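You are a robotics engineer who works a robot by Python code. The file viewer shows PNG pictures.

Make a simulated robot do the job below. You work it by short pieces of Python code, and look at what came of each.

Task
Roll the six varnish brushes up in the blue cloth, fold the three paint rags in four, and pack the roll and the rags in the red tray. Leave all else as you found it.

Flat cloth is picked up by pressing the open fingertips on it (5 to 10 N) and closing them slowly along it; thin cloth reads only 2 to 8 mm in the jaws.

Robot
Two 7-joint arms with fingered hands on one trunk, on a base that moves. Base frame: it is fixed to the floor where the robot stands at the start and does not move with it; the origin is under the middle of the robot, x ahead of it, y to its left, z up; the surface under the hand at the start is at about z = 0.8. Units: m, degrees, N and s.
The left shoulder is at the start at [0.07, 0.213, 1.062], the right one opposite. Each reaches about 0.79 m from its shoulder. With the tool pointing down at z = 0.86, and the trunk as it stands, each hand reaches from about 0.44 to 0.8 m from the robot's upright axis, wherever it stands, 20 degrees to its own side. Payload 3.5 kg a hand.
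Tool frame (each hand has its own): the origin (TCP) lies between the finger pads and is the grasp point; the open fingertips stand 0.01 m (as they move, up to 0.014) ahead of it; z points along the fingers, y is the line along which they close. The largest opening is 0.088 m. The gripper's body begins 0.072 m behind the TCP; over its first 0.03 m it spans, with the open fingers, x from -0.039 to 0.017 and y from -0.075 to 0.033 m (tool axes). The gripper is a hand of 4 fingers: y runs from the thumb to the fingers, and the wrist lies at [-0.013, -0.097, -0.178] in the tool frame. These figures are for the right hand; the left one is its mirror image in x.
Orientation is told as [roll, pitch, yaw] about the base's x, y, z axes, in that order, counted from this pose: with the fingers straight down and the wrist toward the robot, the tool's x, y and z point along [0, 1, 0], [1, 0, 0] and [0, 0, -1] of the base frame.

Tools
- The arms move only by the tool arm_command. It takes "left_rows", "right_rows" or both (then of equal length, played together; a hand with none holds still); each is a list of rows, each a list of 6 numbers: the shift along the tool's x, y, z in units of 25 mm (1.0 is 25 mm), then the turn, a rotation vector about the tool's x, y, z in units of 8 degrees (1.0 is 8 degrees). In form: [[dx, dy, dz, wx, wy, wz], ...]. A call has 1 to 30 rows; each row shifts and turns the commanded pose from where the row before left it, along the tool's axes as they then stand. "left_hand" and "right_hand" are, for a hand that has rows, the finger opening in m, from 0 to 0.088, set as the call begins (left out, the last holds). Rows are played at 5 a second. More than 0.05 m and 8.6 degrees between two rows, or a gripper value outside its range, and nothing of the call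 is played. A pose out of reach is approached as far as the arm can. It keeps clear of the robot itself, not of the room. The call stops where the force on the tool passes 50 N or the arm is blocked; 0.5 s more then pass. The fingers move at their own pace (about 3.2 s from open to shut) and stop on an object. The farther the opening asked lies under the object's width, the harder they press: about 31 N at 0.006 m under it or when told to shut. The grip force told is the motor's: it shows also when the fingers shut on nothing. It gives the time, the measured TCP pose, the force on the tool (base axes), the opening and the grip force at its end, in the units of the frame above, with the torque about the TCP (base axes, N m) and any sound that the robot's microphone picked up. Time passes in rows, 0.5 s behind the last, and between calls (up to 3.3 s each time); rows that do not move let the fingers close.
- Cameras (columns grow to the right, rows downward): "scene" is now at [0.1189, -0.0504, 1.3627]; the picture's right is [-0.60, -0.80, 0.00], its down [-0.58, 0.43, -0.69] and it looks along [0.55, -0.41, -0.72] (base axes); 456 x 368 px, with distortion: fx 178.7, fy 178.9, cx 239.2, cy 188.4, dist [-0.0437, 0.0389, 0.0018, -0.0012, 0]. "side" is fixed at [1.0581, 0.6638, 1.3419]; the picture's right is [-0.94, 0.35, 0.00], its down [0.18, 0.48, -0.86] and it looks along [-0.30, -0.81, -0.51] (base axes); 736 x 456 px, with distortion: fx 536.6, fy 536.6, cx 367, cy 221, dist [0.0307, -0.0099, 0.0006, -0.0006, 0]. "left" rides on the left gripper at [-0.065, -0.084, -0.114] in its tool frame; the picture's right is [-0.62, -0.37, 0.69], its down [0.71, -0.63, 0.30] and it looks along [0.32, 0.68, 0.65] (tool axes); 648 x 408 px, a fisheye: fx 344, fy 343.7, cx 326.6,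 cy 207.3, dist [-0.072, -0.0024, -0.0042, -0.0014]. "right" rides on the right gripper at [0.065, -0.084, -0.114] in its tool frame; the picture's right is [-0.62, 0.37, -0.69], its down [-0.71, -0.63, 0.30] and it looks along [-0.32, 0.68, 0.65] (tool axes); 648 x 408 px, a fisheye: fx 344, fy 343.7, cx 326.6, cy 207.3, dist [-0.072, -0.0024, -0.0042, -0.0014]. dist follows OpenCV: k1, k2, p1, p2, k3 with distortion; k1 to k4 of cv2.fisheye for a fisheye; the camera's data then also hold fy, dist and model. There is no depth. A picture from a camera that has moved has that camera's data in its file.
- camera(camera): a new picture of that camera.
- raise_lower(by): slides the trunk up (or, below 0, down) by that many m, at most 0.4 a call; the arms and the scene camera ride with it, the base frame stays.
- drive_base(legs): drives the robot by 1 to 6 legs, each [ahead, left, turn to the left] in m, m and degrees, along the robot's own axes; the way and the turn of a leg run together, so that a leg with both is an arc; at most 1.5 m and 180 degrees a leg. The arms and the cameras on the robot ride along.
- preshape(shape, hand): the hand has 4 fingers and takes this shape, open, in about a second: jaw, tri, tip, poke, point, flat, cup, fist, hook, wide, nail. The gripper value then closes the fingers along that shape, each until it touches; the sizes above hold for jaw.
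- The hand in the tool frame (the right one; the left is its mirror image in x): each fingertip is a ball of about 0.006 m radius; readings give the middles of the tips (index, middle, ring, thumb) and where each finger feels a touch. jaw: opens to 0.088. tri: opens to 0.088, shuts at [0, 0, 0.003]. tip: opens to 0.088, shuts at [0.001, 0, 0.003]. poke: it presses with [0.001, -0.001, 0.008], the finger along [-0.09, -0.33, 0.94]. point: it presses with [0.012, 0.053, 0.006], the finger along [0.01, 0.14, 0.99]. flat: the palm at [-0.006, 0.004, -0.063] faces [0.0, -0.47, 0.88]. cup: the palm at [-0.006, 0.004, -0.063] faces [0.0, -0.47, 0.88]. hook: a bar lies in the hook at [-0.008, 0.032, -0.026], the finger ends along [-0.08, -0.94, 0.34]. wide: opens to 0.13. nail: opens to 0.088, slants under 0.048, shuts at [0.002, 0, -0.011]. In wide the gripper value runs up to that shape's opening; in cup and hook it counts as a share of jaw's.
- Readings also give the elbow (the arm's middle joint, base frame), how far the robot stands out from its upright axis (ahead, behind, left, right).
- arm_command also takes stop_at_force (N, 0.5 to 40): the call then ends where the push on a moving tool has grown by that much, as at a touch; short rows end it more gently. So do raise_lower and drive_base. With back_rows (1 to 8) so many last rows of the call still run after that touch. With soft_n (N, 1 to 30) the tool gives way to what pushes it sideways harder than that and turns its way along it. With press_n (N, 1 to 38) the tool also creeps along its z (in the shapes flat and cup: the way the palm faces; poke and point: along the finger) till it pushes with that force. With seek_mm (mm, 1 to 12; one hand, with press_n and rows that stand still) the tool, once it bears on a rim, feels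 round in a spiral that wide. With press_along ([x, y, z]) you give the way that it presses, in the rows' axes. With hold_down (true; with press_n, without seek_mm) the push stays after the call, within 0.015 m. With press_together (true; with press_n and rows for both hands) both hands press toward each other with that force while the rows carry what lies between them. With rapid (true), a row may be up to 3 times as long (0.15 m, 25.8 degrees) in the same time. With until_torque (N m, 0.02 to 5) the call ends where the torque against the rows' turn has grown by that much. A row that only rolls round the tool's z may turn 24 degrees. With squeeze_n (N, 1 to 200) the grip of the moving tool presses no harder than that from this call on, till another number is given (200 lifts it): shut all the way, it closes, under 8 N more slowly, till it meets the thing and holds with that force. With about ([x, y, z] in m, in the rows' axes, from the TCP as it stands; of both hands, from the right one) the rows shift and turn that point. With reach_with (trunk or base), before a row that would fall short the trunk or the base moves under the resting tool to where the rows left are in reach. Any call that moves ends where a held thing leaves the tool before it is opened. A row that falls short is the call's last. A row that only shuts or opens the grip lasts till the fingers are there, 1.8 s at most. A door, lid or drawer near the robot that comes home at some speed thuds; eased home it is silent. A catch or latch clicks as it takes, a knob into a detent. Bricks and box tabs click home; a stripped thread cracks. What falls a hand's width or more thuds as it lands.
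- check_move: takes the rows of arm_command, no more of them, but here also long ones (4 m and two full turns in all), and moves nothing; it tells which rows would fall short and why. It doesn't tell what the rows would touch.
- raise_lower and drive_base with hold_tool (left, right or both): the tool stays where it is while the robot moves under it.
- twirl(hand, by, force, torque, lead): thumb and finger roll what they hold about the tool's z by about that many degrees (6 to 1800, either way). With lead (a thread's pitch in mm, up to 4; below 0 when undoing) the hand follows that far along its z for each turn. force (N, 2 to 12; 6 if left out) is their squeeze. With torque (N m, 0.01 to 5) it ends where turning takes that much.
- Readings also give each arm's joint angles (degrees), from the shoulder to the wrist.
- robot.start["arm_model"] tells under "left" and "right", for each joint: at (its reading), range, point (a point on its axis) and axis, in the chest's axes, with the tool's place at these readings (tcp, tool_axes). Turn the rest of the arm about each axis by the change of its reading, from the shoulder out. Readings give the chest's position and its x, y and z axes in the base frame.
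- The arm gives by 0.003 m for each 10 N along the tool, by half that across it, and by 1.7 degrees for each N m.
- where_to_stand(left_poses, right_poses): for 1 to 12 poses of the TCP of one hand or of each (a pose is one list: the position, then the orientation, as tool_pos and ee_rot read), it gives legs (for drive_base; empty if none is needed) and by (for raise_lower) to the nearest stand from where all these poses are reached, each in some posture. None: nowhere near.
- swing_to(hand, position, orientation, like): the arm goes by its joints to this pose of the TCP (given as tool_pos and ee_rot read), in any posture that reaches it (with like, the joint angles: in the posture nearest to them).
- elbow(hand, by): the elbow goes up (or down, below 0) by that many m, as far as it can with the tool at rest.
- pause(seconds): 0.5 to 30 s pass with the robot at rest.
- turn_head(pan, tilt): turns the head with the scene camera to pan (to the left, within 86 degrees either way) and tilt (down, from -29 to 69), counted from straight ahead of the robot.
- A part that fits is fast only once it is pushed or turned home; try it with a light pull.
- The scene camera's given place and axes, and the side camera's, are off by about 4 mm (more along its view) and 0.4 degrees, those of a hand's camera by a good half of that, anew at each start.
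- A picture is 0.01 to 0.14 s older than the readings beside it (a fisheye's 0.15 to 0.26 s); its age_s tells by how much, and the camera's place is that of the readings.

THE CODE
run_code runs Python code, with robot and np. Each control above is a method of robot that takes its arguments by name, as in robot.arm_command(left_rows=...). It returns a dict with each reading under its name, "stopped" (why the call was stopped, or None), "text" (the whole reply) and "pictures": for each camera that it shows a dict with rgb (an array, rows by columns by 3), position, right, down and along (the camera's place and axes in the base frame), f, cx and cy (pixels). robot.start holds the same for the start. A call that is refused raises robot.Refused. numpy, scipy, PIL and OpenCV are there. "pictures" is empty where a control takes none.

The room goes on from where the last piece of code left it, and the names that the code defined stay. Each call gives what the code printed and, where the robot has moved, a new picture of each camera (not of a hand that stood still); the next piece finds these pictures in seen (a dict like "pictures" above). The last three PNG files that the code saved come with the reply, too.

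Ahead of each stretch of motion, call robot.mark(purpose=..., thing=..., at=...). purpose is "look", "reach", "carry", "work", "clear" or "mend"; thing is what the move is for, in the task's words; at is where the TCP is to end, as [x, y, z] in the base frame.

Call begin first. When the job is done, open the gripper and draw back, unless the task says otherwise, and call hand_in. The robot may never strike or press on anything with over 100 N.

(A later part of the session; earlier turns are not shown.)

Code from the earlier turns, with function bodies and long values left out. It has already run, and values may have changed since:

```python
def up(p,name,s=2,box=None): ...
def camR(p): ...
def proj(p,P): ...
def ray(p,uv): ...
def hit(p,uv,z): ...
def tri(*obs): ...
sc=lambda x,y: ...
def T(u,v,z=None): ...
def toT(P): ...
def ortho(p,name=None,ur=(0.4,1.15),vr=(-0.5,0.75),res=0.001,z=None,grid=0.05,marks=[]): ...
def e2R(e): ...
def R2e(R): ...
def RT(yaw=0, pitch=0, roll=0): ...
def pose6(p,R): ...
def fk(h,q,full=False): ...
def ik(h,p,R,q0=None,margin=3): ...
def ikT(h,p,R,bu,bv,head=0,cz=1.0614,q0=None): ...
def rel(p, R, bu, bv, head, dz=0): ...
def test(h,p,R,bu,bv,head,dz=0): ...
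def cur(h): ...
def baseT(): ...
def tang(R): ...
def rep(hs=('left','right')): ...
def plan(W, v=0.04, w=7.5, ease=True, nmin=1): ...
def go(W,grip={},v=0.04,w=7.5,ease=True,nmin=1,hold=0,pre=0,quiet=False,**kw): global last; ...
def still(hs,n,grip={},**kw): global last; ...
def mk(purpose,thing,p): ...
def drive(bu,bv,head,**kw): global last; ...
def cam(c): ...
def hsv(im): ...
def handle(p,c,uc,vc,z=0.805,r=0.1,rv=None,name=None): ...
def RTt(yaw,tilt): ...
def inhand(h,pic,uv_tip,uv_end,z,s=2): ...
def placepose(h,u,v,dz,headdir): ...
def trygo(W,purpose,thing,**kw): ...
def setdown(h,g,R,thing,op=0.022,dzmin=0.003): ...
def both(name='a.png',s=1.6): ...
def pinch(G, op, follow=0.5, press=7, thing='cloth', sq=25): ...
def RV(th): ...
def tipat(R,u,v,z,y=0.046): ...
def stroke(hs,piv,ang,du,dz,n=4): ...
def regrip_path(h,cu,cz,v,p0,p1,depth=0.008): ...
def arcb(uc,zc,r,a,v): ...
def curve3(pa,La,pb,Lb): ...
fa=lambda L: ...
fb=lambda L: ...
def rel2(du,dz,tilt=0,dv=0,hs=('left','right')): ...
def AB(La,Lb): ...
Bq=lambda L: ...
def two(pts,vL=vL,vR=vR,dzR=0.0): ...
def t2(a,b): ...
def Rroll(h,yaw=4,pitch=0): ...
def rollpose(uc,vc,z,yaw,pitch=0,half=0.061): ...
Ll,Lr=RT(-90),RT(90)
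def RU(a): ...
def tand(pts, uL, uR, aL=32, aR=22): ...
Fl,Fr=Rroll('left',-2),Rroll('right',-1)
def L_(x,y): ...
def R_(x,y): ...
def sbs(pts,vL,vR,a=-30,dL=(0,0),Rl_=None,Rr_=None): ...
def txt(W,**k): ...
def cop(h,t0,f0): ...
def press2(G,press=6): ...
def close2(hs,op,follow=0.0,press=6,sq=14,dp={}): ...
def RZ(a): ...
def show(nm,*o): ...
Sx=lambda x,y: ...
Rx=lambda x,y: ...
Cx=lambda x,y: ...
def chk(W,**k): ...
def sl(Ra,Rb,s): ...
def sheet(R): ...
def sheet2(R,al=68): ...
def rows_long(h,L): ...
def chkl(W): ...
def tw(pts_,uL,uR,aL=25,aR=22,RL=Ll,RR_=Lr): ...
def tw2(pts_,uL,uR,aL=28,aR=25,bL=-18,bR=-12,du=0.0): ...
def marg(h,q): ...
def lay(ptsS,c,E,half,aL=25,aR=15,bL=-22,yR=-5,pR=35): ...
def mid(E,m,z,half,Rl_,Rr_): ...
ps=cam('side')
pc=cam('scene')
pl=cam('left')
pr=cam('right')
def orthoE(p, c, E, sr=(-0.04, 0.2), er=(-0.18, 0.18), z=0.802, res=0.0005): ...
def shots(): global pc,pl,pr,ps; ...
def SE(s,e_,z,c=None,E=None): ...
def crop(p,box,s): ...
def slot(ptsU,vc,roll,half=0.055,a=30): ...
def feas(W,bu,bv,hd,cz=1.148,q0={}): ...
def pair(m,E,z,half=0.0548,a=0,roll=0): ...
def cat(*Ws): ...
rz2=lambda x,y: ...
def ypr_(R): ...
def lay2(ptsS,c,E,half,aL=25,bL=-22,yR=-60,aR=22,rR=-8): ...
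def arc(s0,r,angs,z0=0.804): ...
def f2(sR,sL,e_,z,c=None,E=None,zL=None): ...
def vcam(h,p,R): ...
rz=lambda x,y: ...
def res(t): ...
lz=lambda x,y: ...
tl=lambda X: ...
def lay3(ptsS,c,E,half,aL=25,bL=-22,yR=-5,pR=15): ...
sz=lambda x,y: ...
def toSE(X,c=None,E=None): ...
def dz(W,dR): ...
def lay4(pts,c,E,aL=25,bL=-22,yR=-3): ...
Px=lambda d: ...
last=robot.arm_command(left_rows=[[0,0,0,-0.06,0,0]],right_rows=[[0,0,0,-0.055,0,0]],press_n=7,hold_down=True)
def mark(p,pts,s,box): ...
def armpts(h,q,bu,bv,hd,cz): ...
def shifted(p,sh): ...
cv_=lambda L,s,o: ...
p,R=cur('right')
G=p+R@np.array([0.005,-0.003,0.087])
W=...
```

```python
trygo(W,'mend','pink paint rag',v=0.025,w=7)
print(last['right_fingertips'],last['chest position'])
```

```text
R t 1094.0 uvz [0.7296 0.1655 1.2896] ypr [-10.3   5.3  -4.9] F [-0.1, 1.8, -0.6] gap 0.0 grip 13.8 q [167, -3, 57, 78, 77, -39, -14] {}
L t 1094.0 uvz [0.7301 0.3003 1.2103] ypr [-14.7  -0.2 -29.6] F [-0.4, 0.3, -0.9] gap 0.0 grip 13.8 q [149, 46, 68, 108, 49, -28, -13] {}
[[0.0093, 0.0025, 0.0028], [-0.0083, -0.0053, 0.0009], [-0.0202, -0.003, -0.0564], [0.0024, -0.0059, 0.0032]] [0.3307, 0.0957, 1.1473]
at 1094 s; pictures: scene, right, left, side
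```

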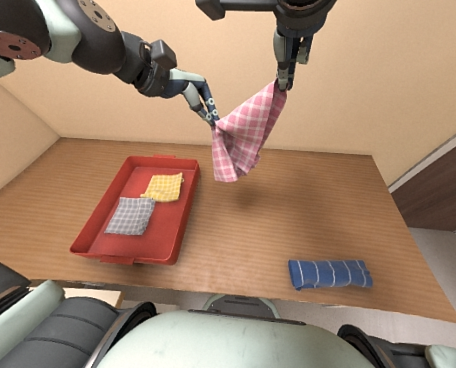

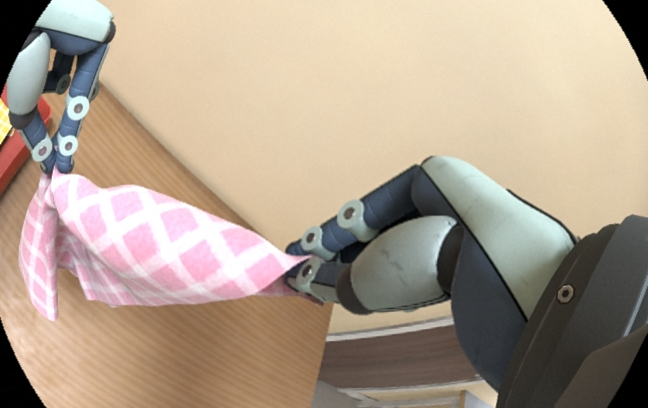

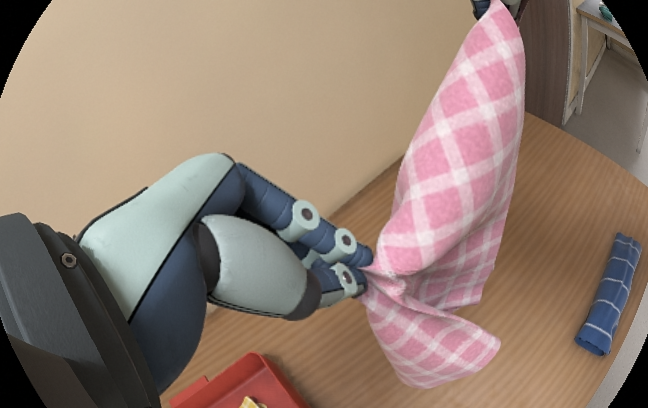

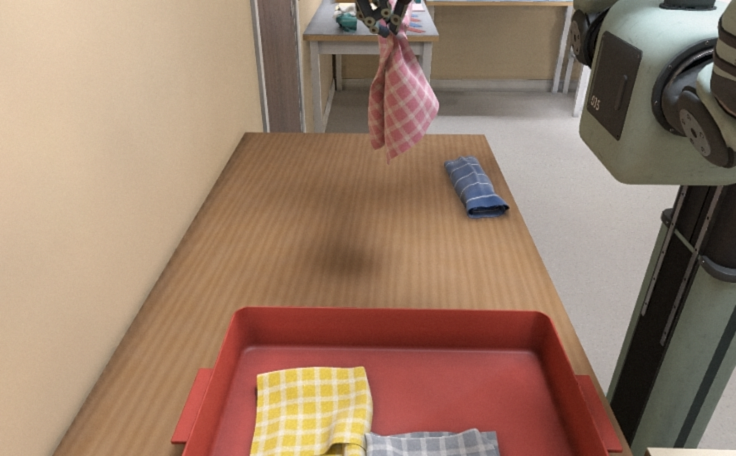

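```python
Rr_=cur('right')[1]
if trygo({'left':[(T(0.73,0.275,1.165),RT(-15,0,-40))]},'mend','pink paint rag',v=0.025,w=7):
    W={'left':[(T(0.72,0.30,1.16),RT(-15,0,-42)),(T(0.68,0.35,1.10),RT(-20,0,-50))]}
    trygo(W,'mend','pink paint rag',grip={'left':0.045},pre=3,v=0.025,w=7)
    rep(['right']);print(last['right_fingertips'])
    shots();up(ps,'side.png',3,(280,0,560,260));up(pc,'scene.png',5,(190,60,350,240));up(pl,'l.png',2)
```

```text
L t 1095.9 uvz [0.7298 0.275  1.1653] ypr [-15.2   0.1 -40.2] F [-0.4, 0.9, -1.4] gap 0.0 grip 14.1 q [140, 52, 68, 116, 38, -19, -7] {}
L t 1099.2 uvz [0.6798 0.3492 1.099 ] ypr [-19.9   0.4 -50.2] F [-0.7, 1.3, -1.8] gap 0.0448 grip 0.1 q [135, 77, 60, 126, 33, -24, -22] {}
R t 1099.2 uvz [0.7297 0.1652 1.2896] ypr [-10.3   5.3  -4.9] F [0.3, 1.1, -0.6] gap 0.0 grip 14.2 q [167, -3, 57, 78, 77, -39, -14] {}
[[0.0093, 0.0025, 0.0028], [-0.0083, -0.0053, 0.0009], [-0.0202, -0.003, -0.0564], [0.0024, -0.0059, 0.0032]]
at 1100 s; pictures: scene, left, side, side.png, scene.png, l.png
```

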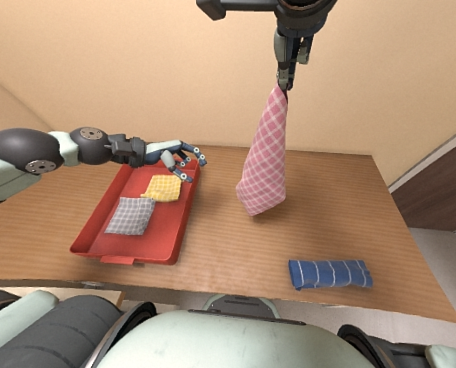

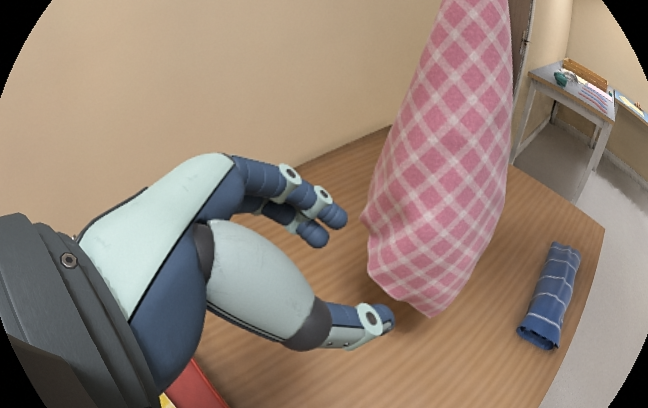

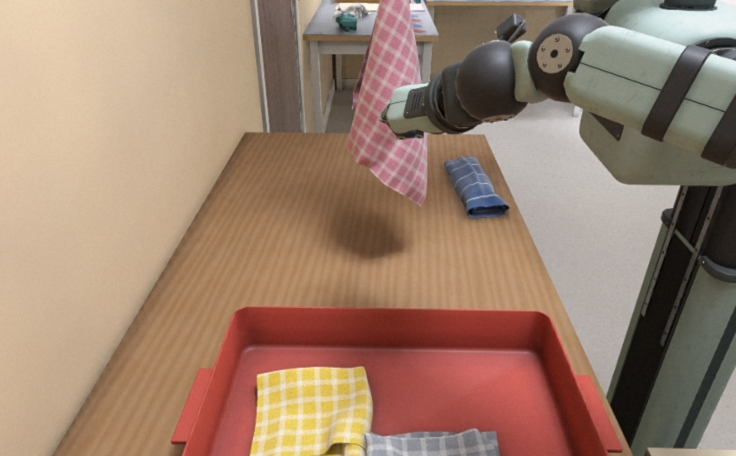

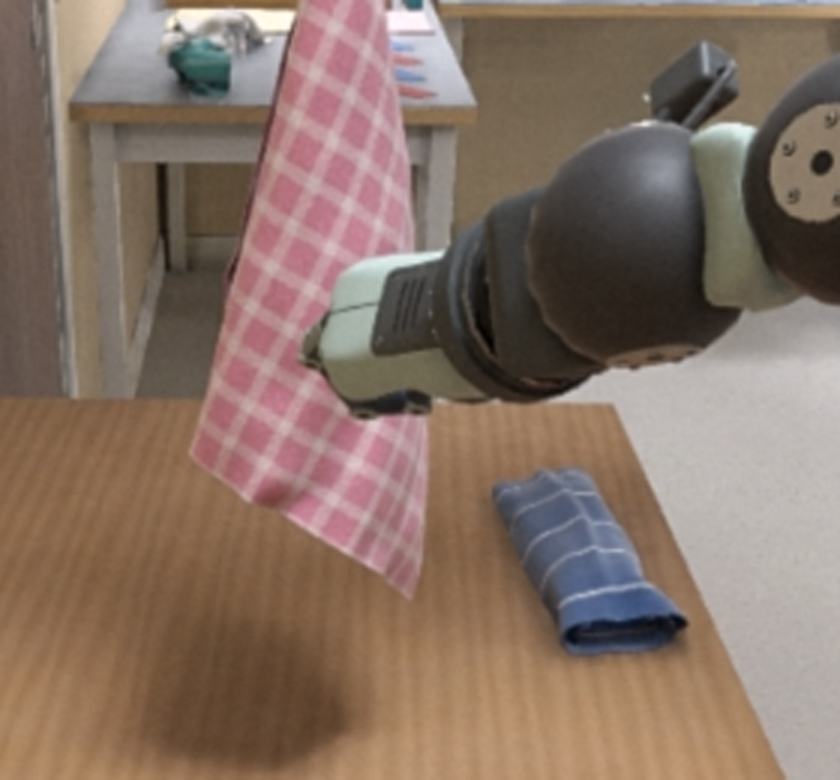

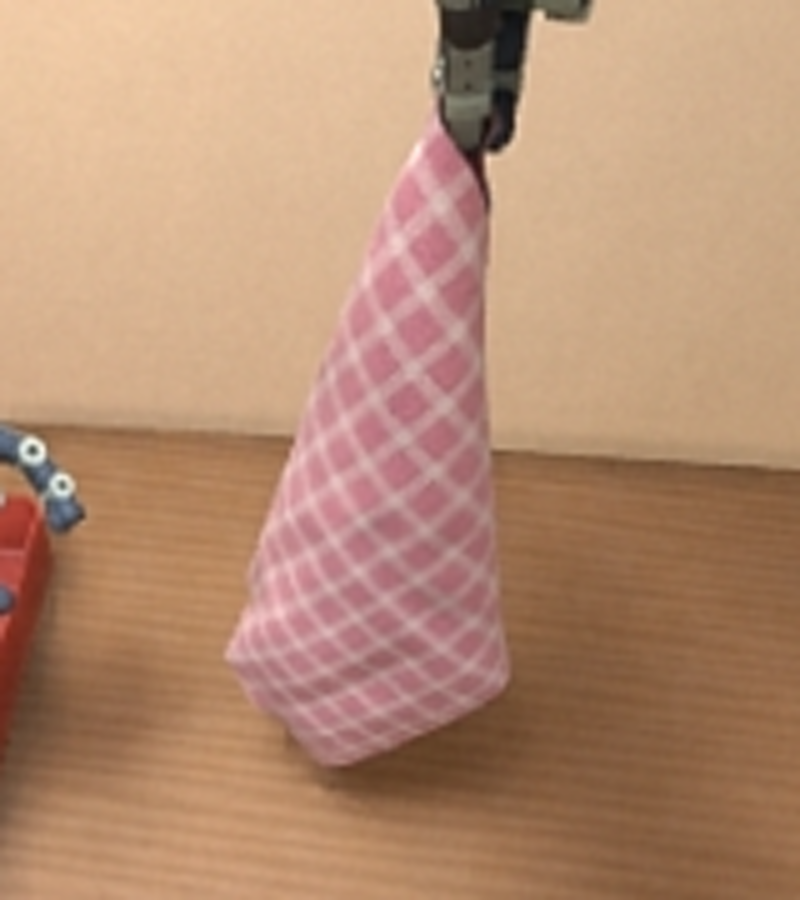

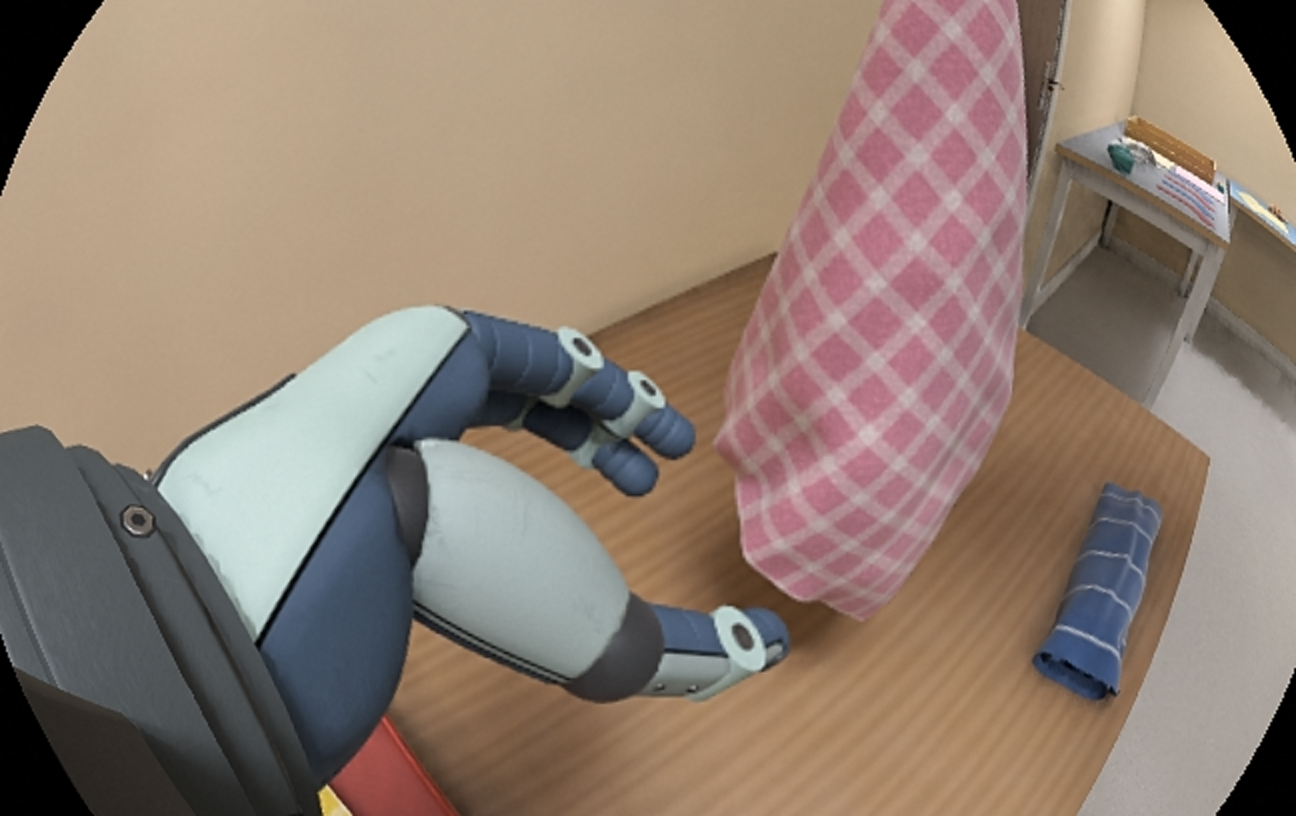

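```python
up(pr,'r.png',4,(130,200,380,408))
acc=np.mean([cam('side')['rgb'].astype(float) for i in range(4)],0).astype(np.uint8)
up(acc,'s.png',7,(330,60,440,215))
up(pl,'l.png',6,(340,140,520,330))
show('bottom',(ps,(417,199.5)),(pl,(431,310)))
show('bump',(ps,(368,166)),(pl,(358,222)))
show('bump',(ps,(368,166)),(pc,(235.5,191)))
show('a',(ps,(344,151.7)),(pl,(358,222)))
show('a',(ps,(344,151.7)),(pc,(235.5,191)))
```

```text
bottom [0.6734 0.2083 0.9145] [0.0019 0.0019]
bump [0.7601 0.244  0.9966] [0.005 0.005]
bump [0.7348 0.2486 0.9775] [0.027 0.027]
a [0.7838 0.2276 0.9969] [0.0158 0.0158]
a [0.7541 0.2464 0.9874] [0.0485 0.0485]
at 1103 s; pictures: r.png, s.png, l.png
```

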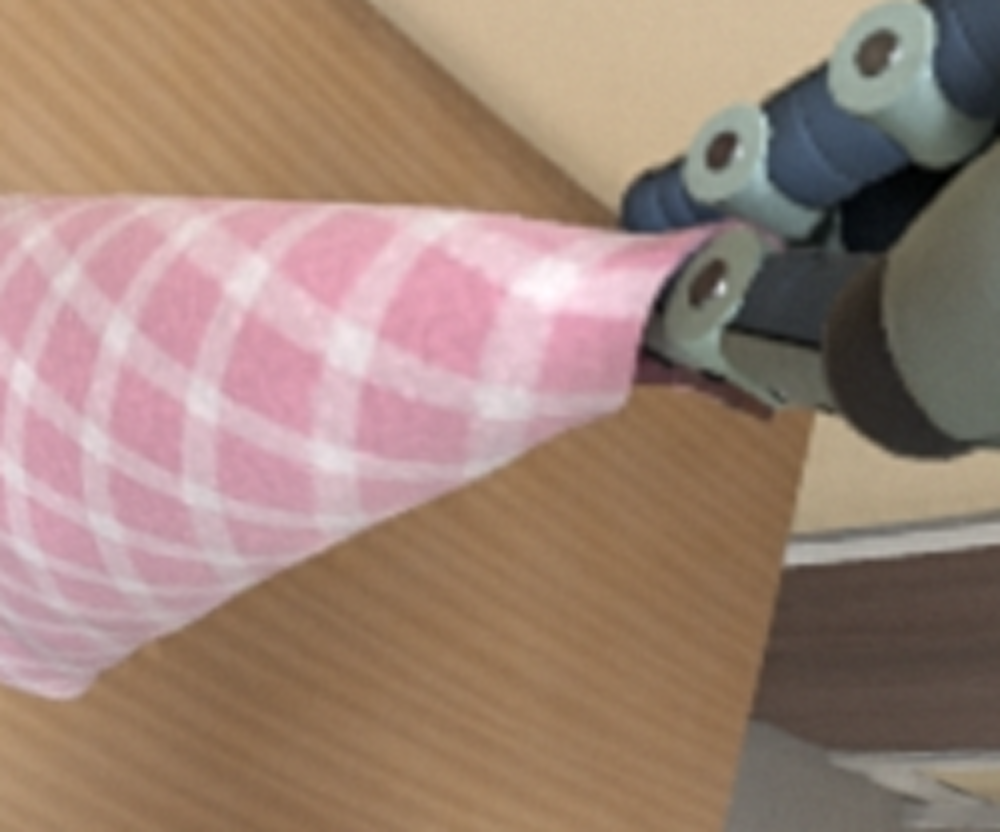

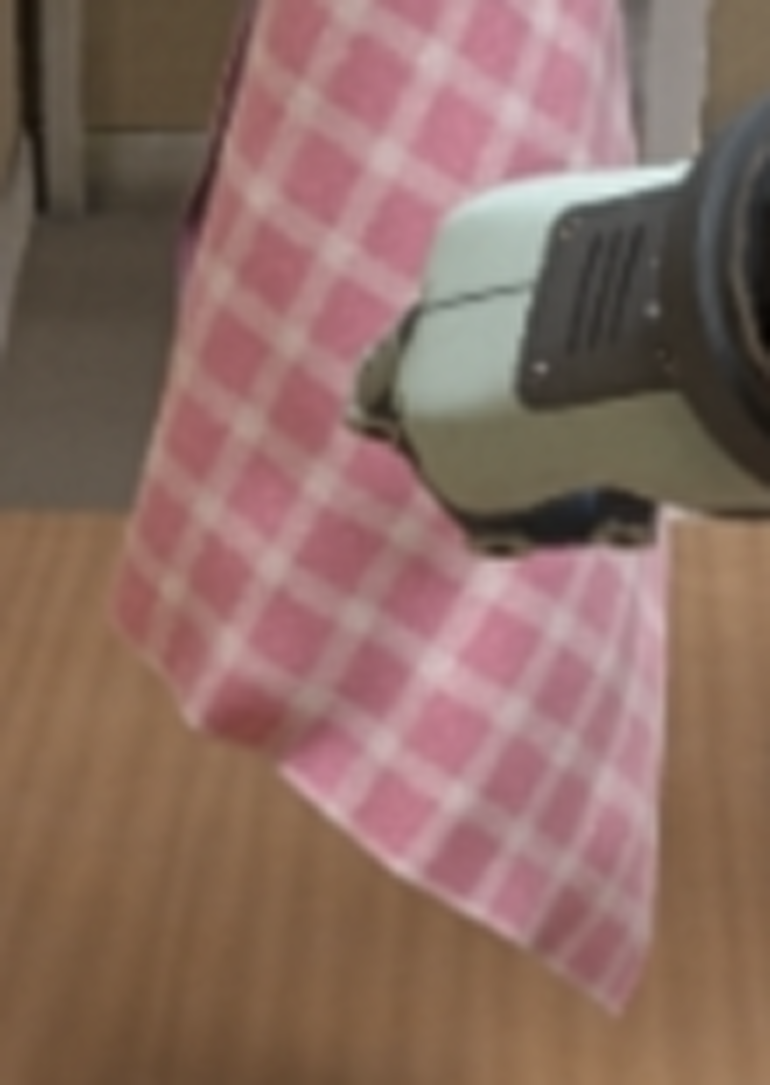

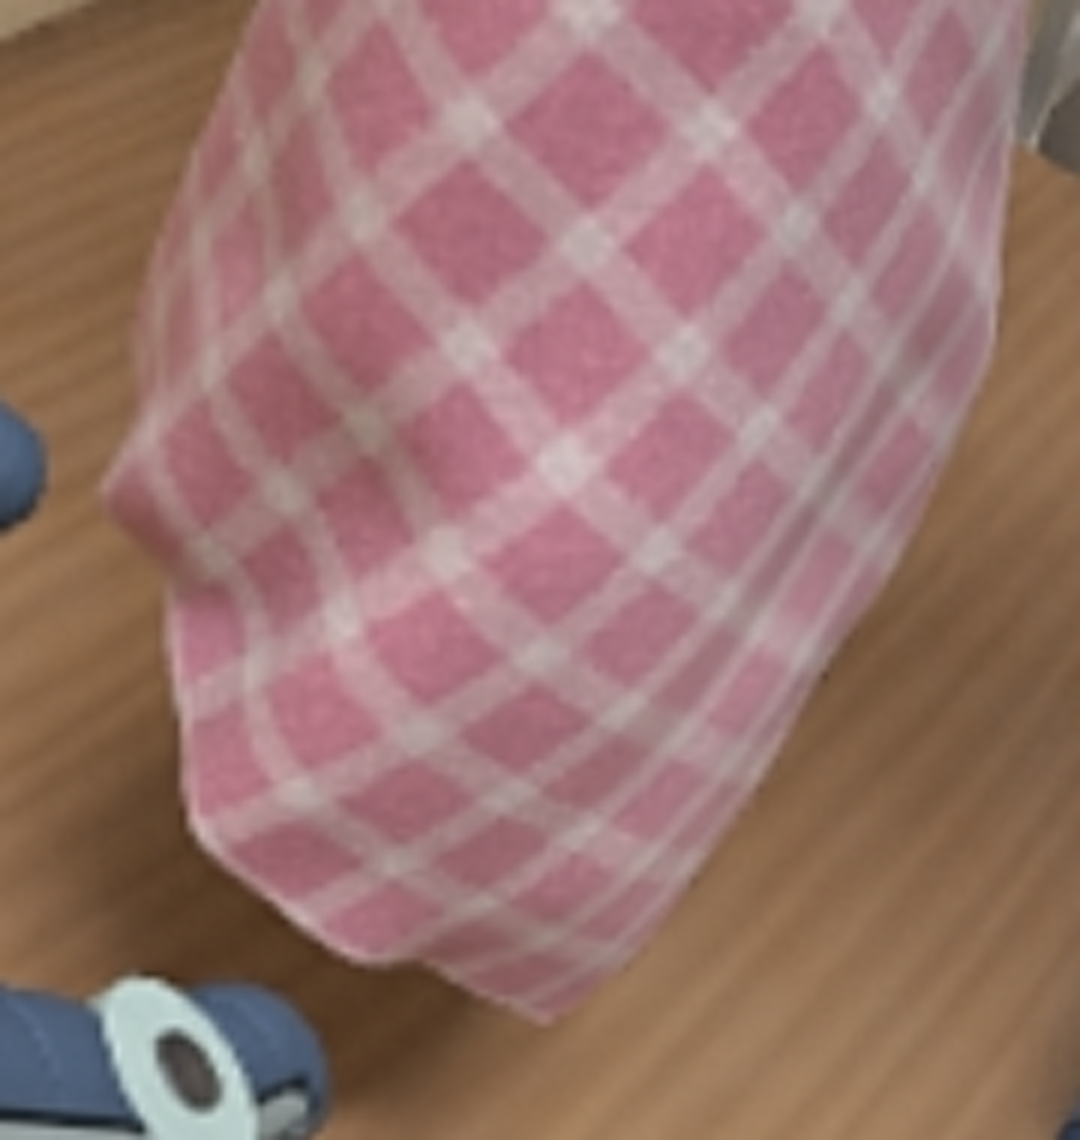

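```python
for z in (1.25,1.28):
  for yaw in (110,140):
    for roll in (-5,-20):
        W={'right':[(T(0.70,0.14,z+0.01),RT(yaw/2-5,3,(roll-5)/2)),(T(0.67,0.12,z),RT(yaw,0,roll))]}
        print(z,yaw,roll,chk(W,v=0.02,w=7))
print(ypr_(Ll),ypr_(Lr),ypr_(Fl),ypr_(Fr))
```

```text
1.25 110 -5 (True, '')
1.25 110 -20 (True, '')
1.25 140 -5 (True, '')
1.25 140 -20 (True, '')
1.28 110 -5 (True, '')
1.28 110 -20 (True, '')
1.28 140 -5 (True, '')
1.28 140 -20 (True, '')
[-90.  -0.  -0.] [90.  0. -0.] [-9. -0. -7.] [ 9. -0.  7.]
at 1103 s; pictures: scene, side
```

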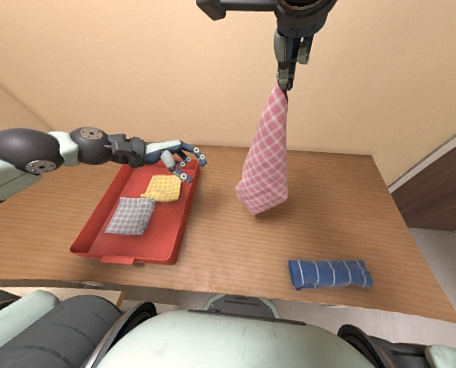

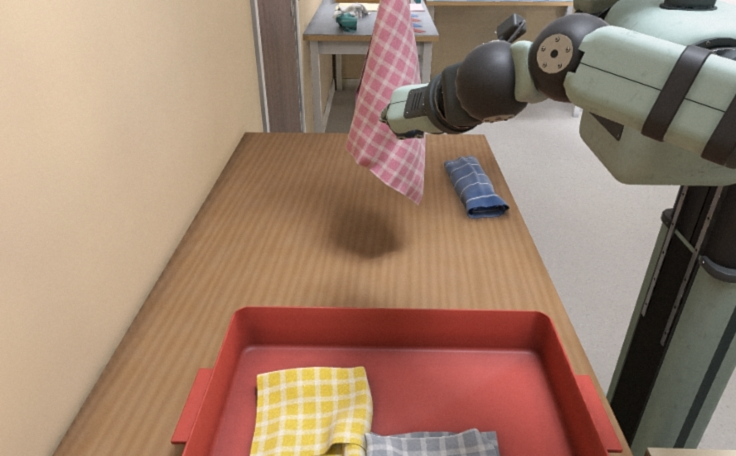

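```python
W={'right':[(T(0.70,0.14,1.285),RT(55,5,-10)),(T(0.67,0.13,1.28),RT(120,5,-15))]}
trygo(W,'mend','pink paint rag',v=0.02,w=7,hold=3)
print(last['right_fingertips'])
shots();up(ps,'side.png',3,(300,0,580,260));up(pc,'scene.png',5,(190,80,350,260));up(pl,'l.png',2)
```

```text
R t 1107.5 uvz [0.6705 0.1295 1.2808] ypr [120.    5.3 -14.8] F [1.3, 1.9, -0.4] gap 0.0 grip 14.5 q [151, 34, 66, 85, 36, -79, -111] {}
[[0.0086, 0.0006, 0.0025], [-0.0083, -0.0053, 0.0009], [-0.0202, -0.003, -0.0564], [0.002, -0.0052, 0.0026]]
at 1108 s; pictures: scene, right, side, side.png, scene.png, l.png
```

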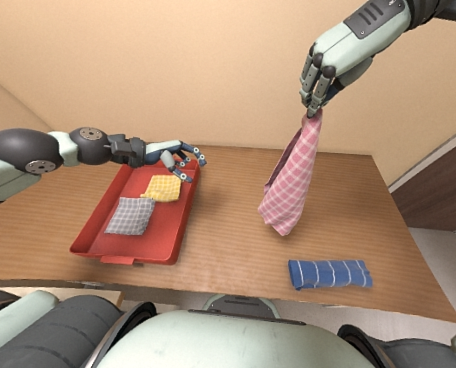

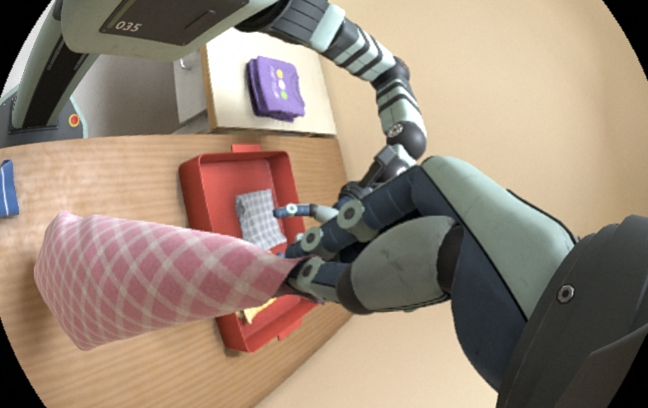

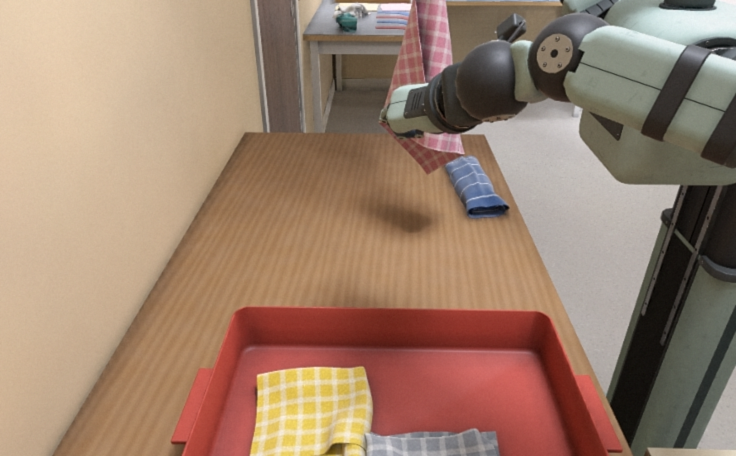

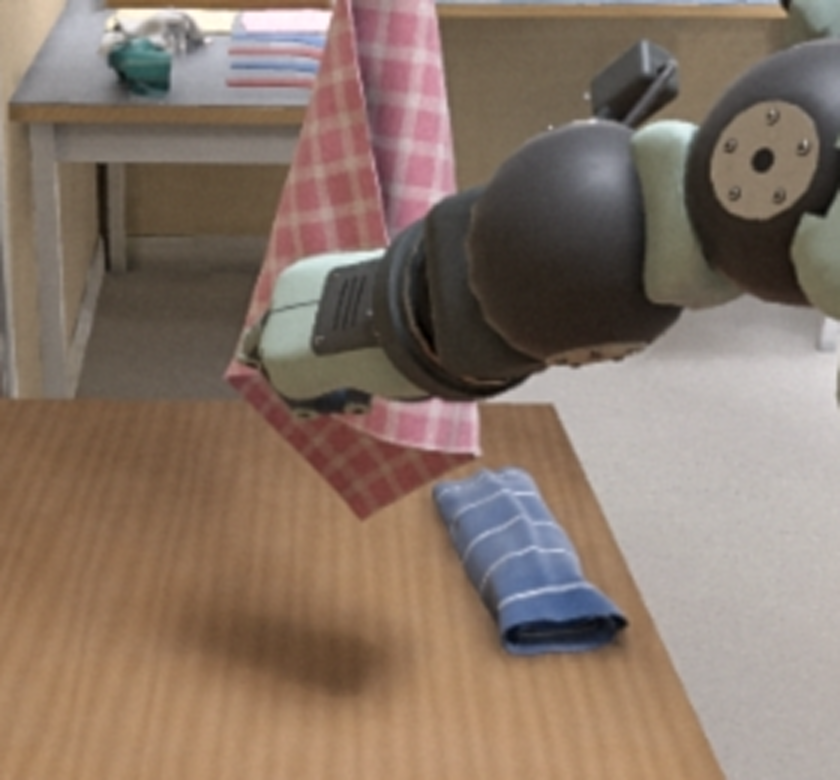

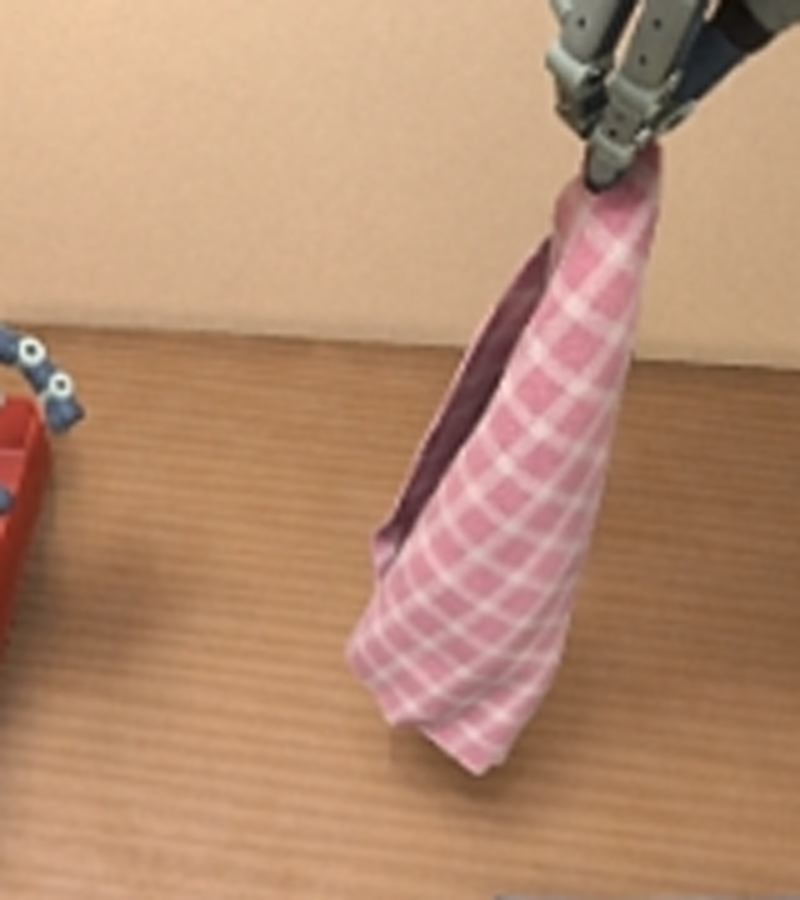

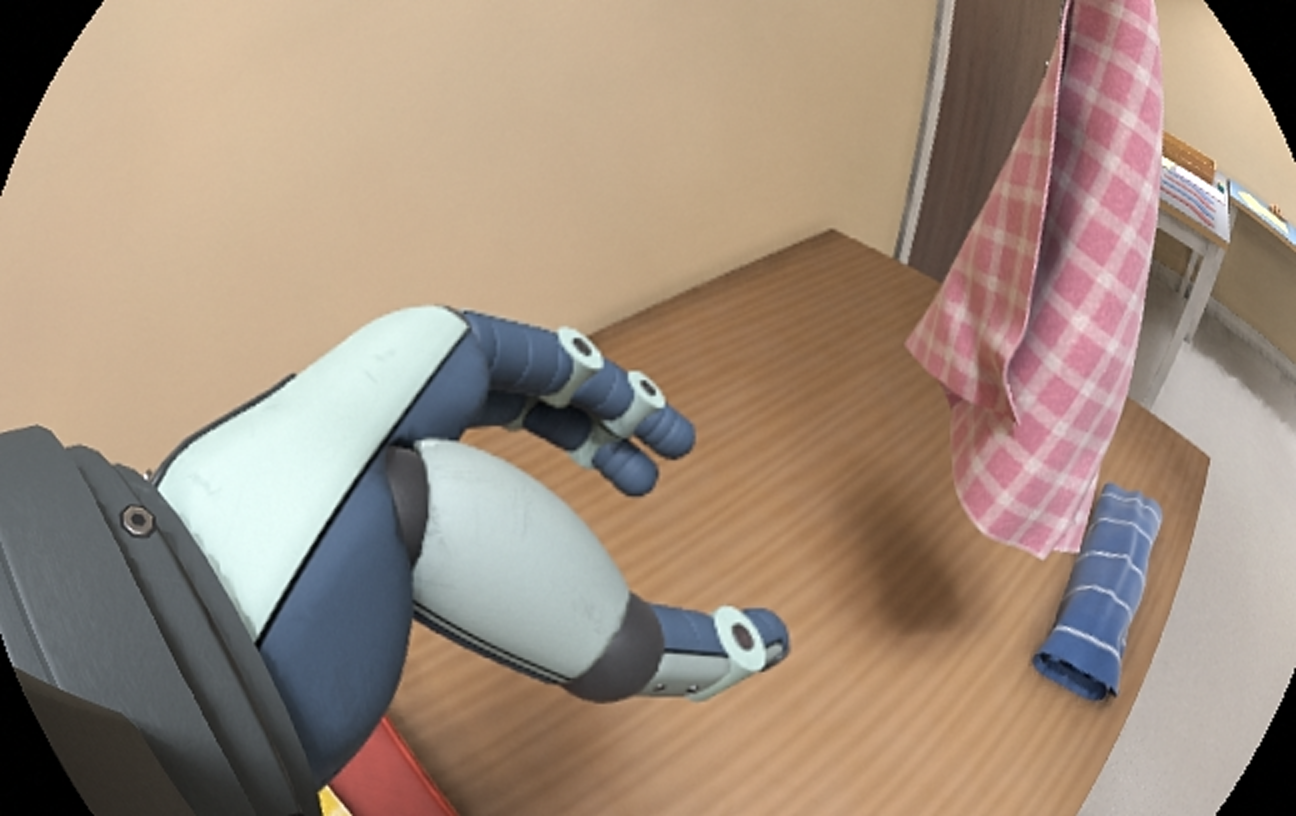

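```python
W={'right':[(T(0.69,0.13,1.28),RT(80,24,-32))]}
trygo(W,'mend','pink paint rag',v=0.02,w=6,hold=3)
print(last['right_fingertips'])
shots();up(ps,'side.png',3,(300,0,580,260));up(pc,'scene.png',5,(190,80,350,260));up(pl,'l.png',2)
```

```text
R t 1112.5 uvz [0.6895 0.1294 1.2798] ypr [ 80.3  23.8 -32.1] F [1.0, 1.8, -1.3] gap 0.0 grip 13.6 q [150, 57, 81, 121, 40, -19, -78] {}
[[0.0091, 0.0019, 0.0033], [-0.0078, -0.0081, 0.0006], [-0.0202, -0.003, -0.0564], [0.0032, -0.0048, 0.0034]]
at 1113 s; pictures: scene, right, side, side.png, scene.png, l.png
```

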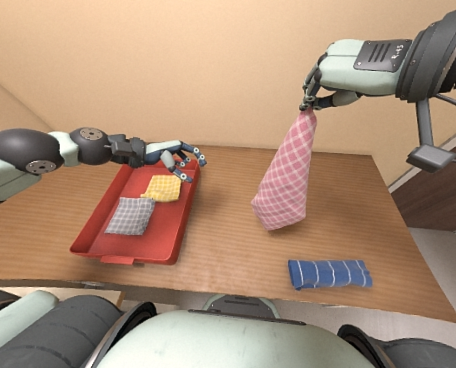

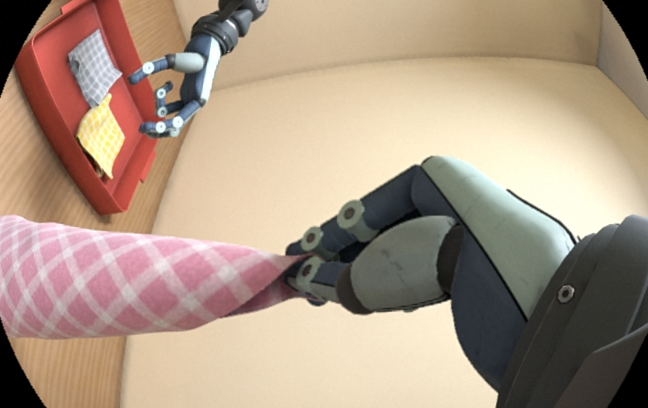

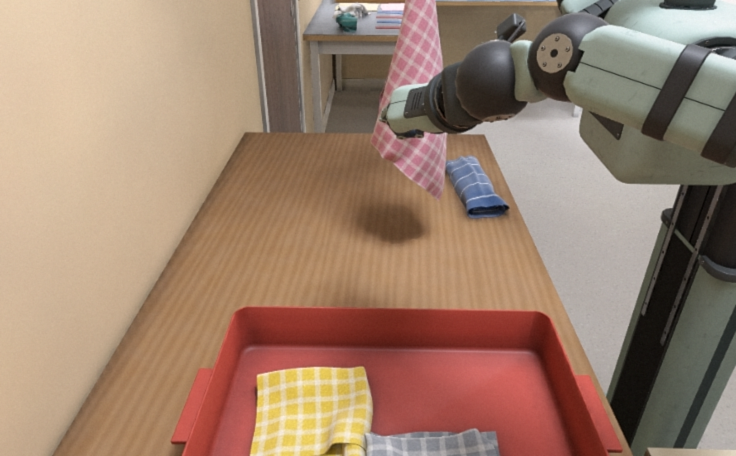

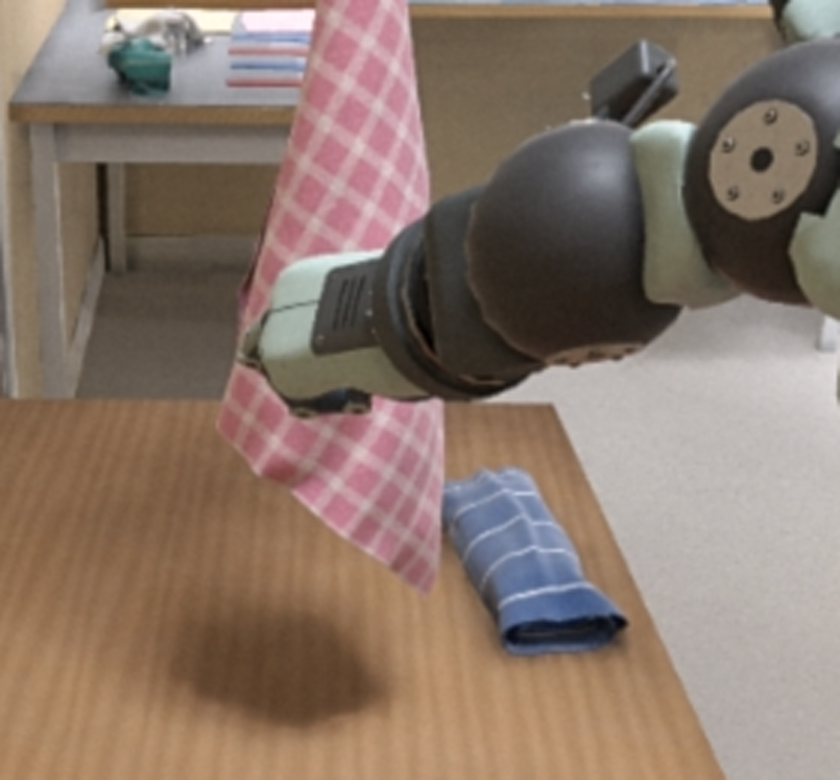

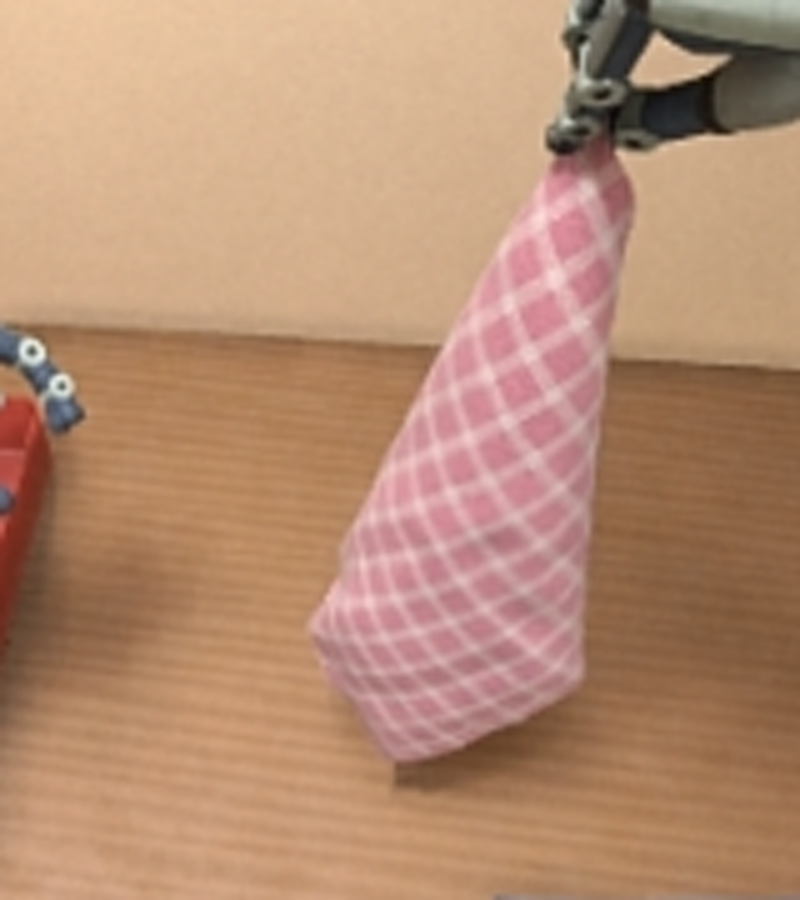

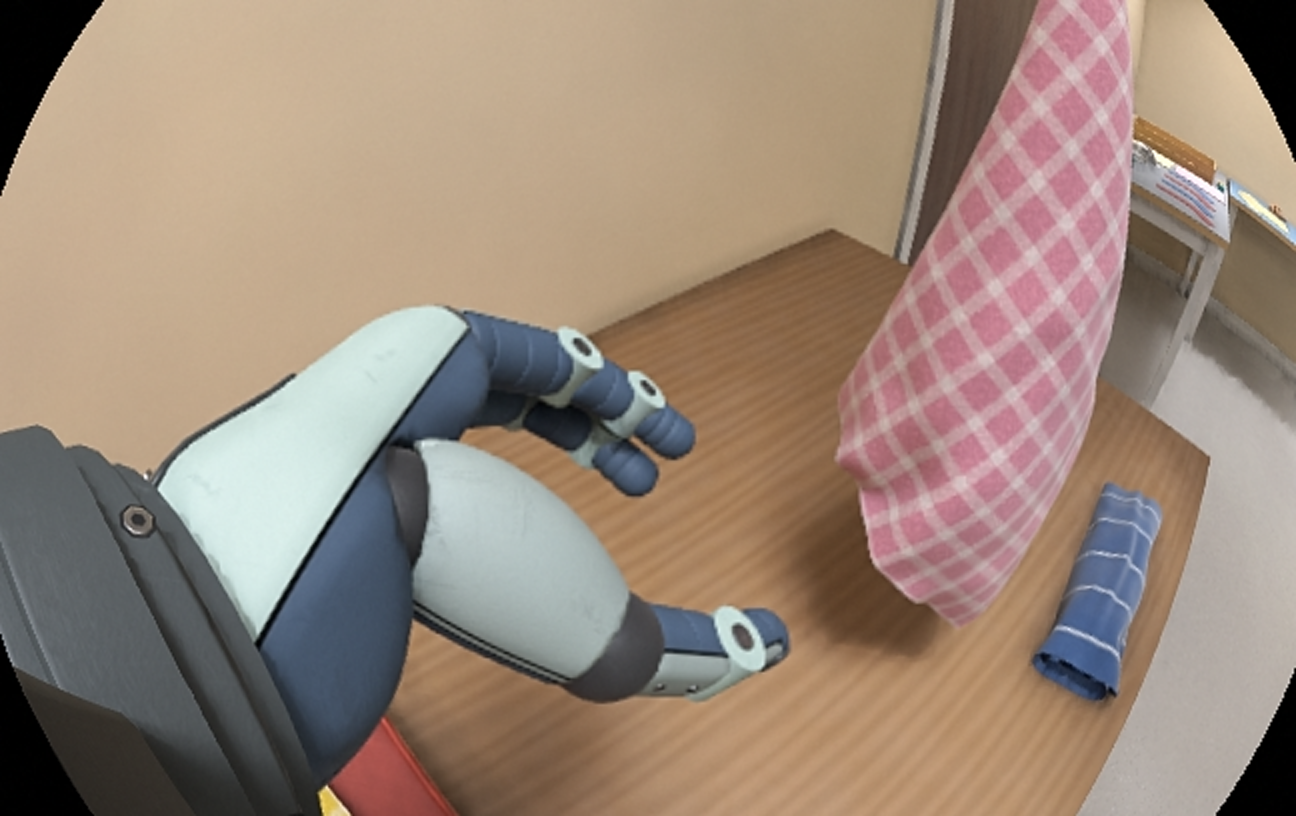

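```python
W={'right':[(T(0.69,0.13,1.28),RT(98,17,-27))],'left':[(T(0.735,0.29,1.015),RT(5,0,-68))]}
trygo(W,'mend','pink paint rag',v=0.02,w=4,hold=3)
print(last['right_fingertips'])
shots();up(ps,'side.png',3,(300,0,580,260));up(pc,'scene.png',5,(190,80,350,260));up(pl,'l.png',2)
```

```text
R t 1116.2 uvz [0.6895 0.1301 1.2799] ypr [ 97.6  17.  -26.9] F [0.9, 1.8, -0.7] gap 0.0 grip 13.9 q [146, 52, 79, 106, 36, -44, -93] {}
L t 1116.2 uvz [0.7342 0.2904 1.0149] ypr [  4.8  -0.2 -67.8] F [-0.7, 1.8, -1.4] gap 0.0448 grip 0.2 q [106, 68, 54, 132, -4, 16, -18] {}
[[0.0091, 0.0019, 0.0033], [-0.0078, -0.0081, 0.0006], [-0.0202, -0.003, -0.0564], [0.0023, -0.004, 0.0027]]
at 1116 s; pictures: scene, right, left, side, side.png, scene.png, l.png
```

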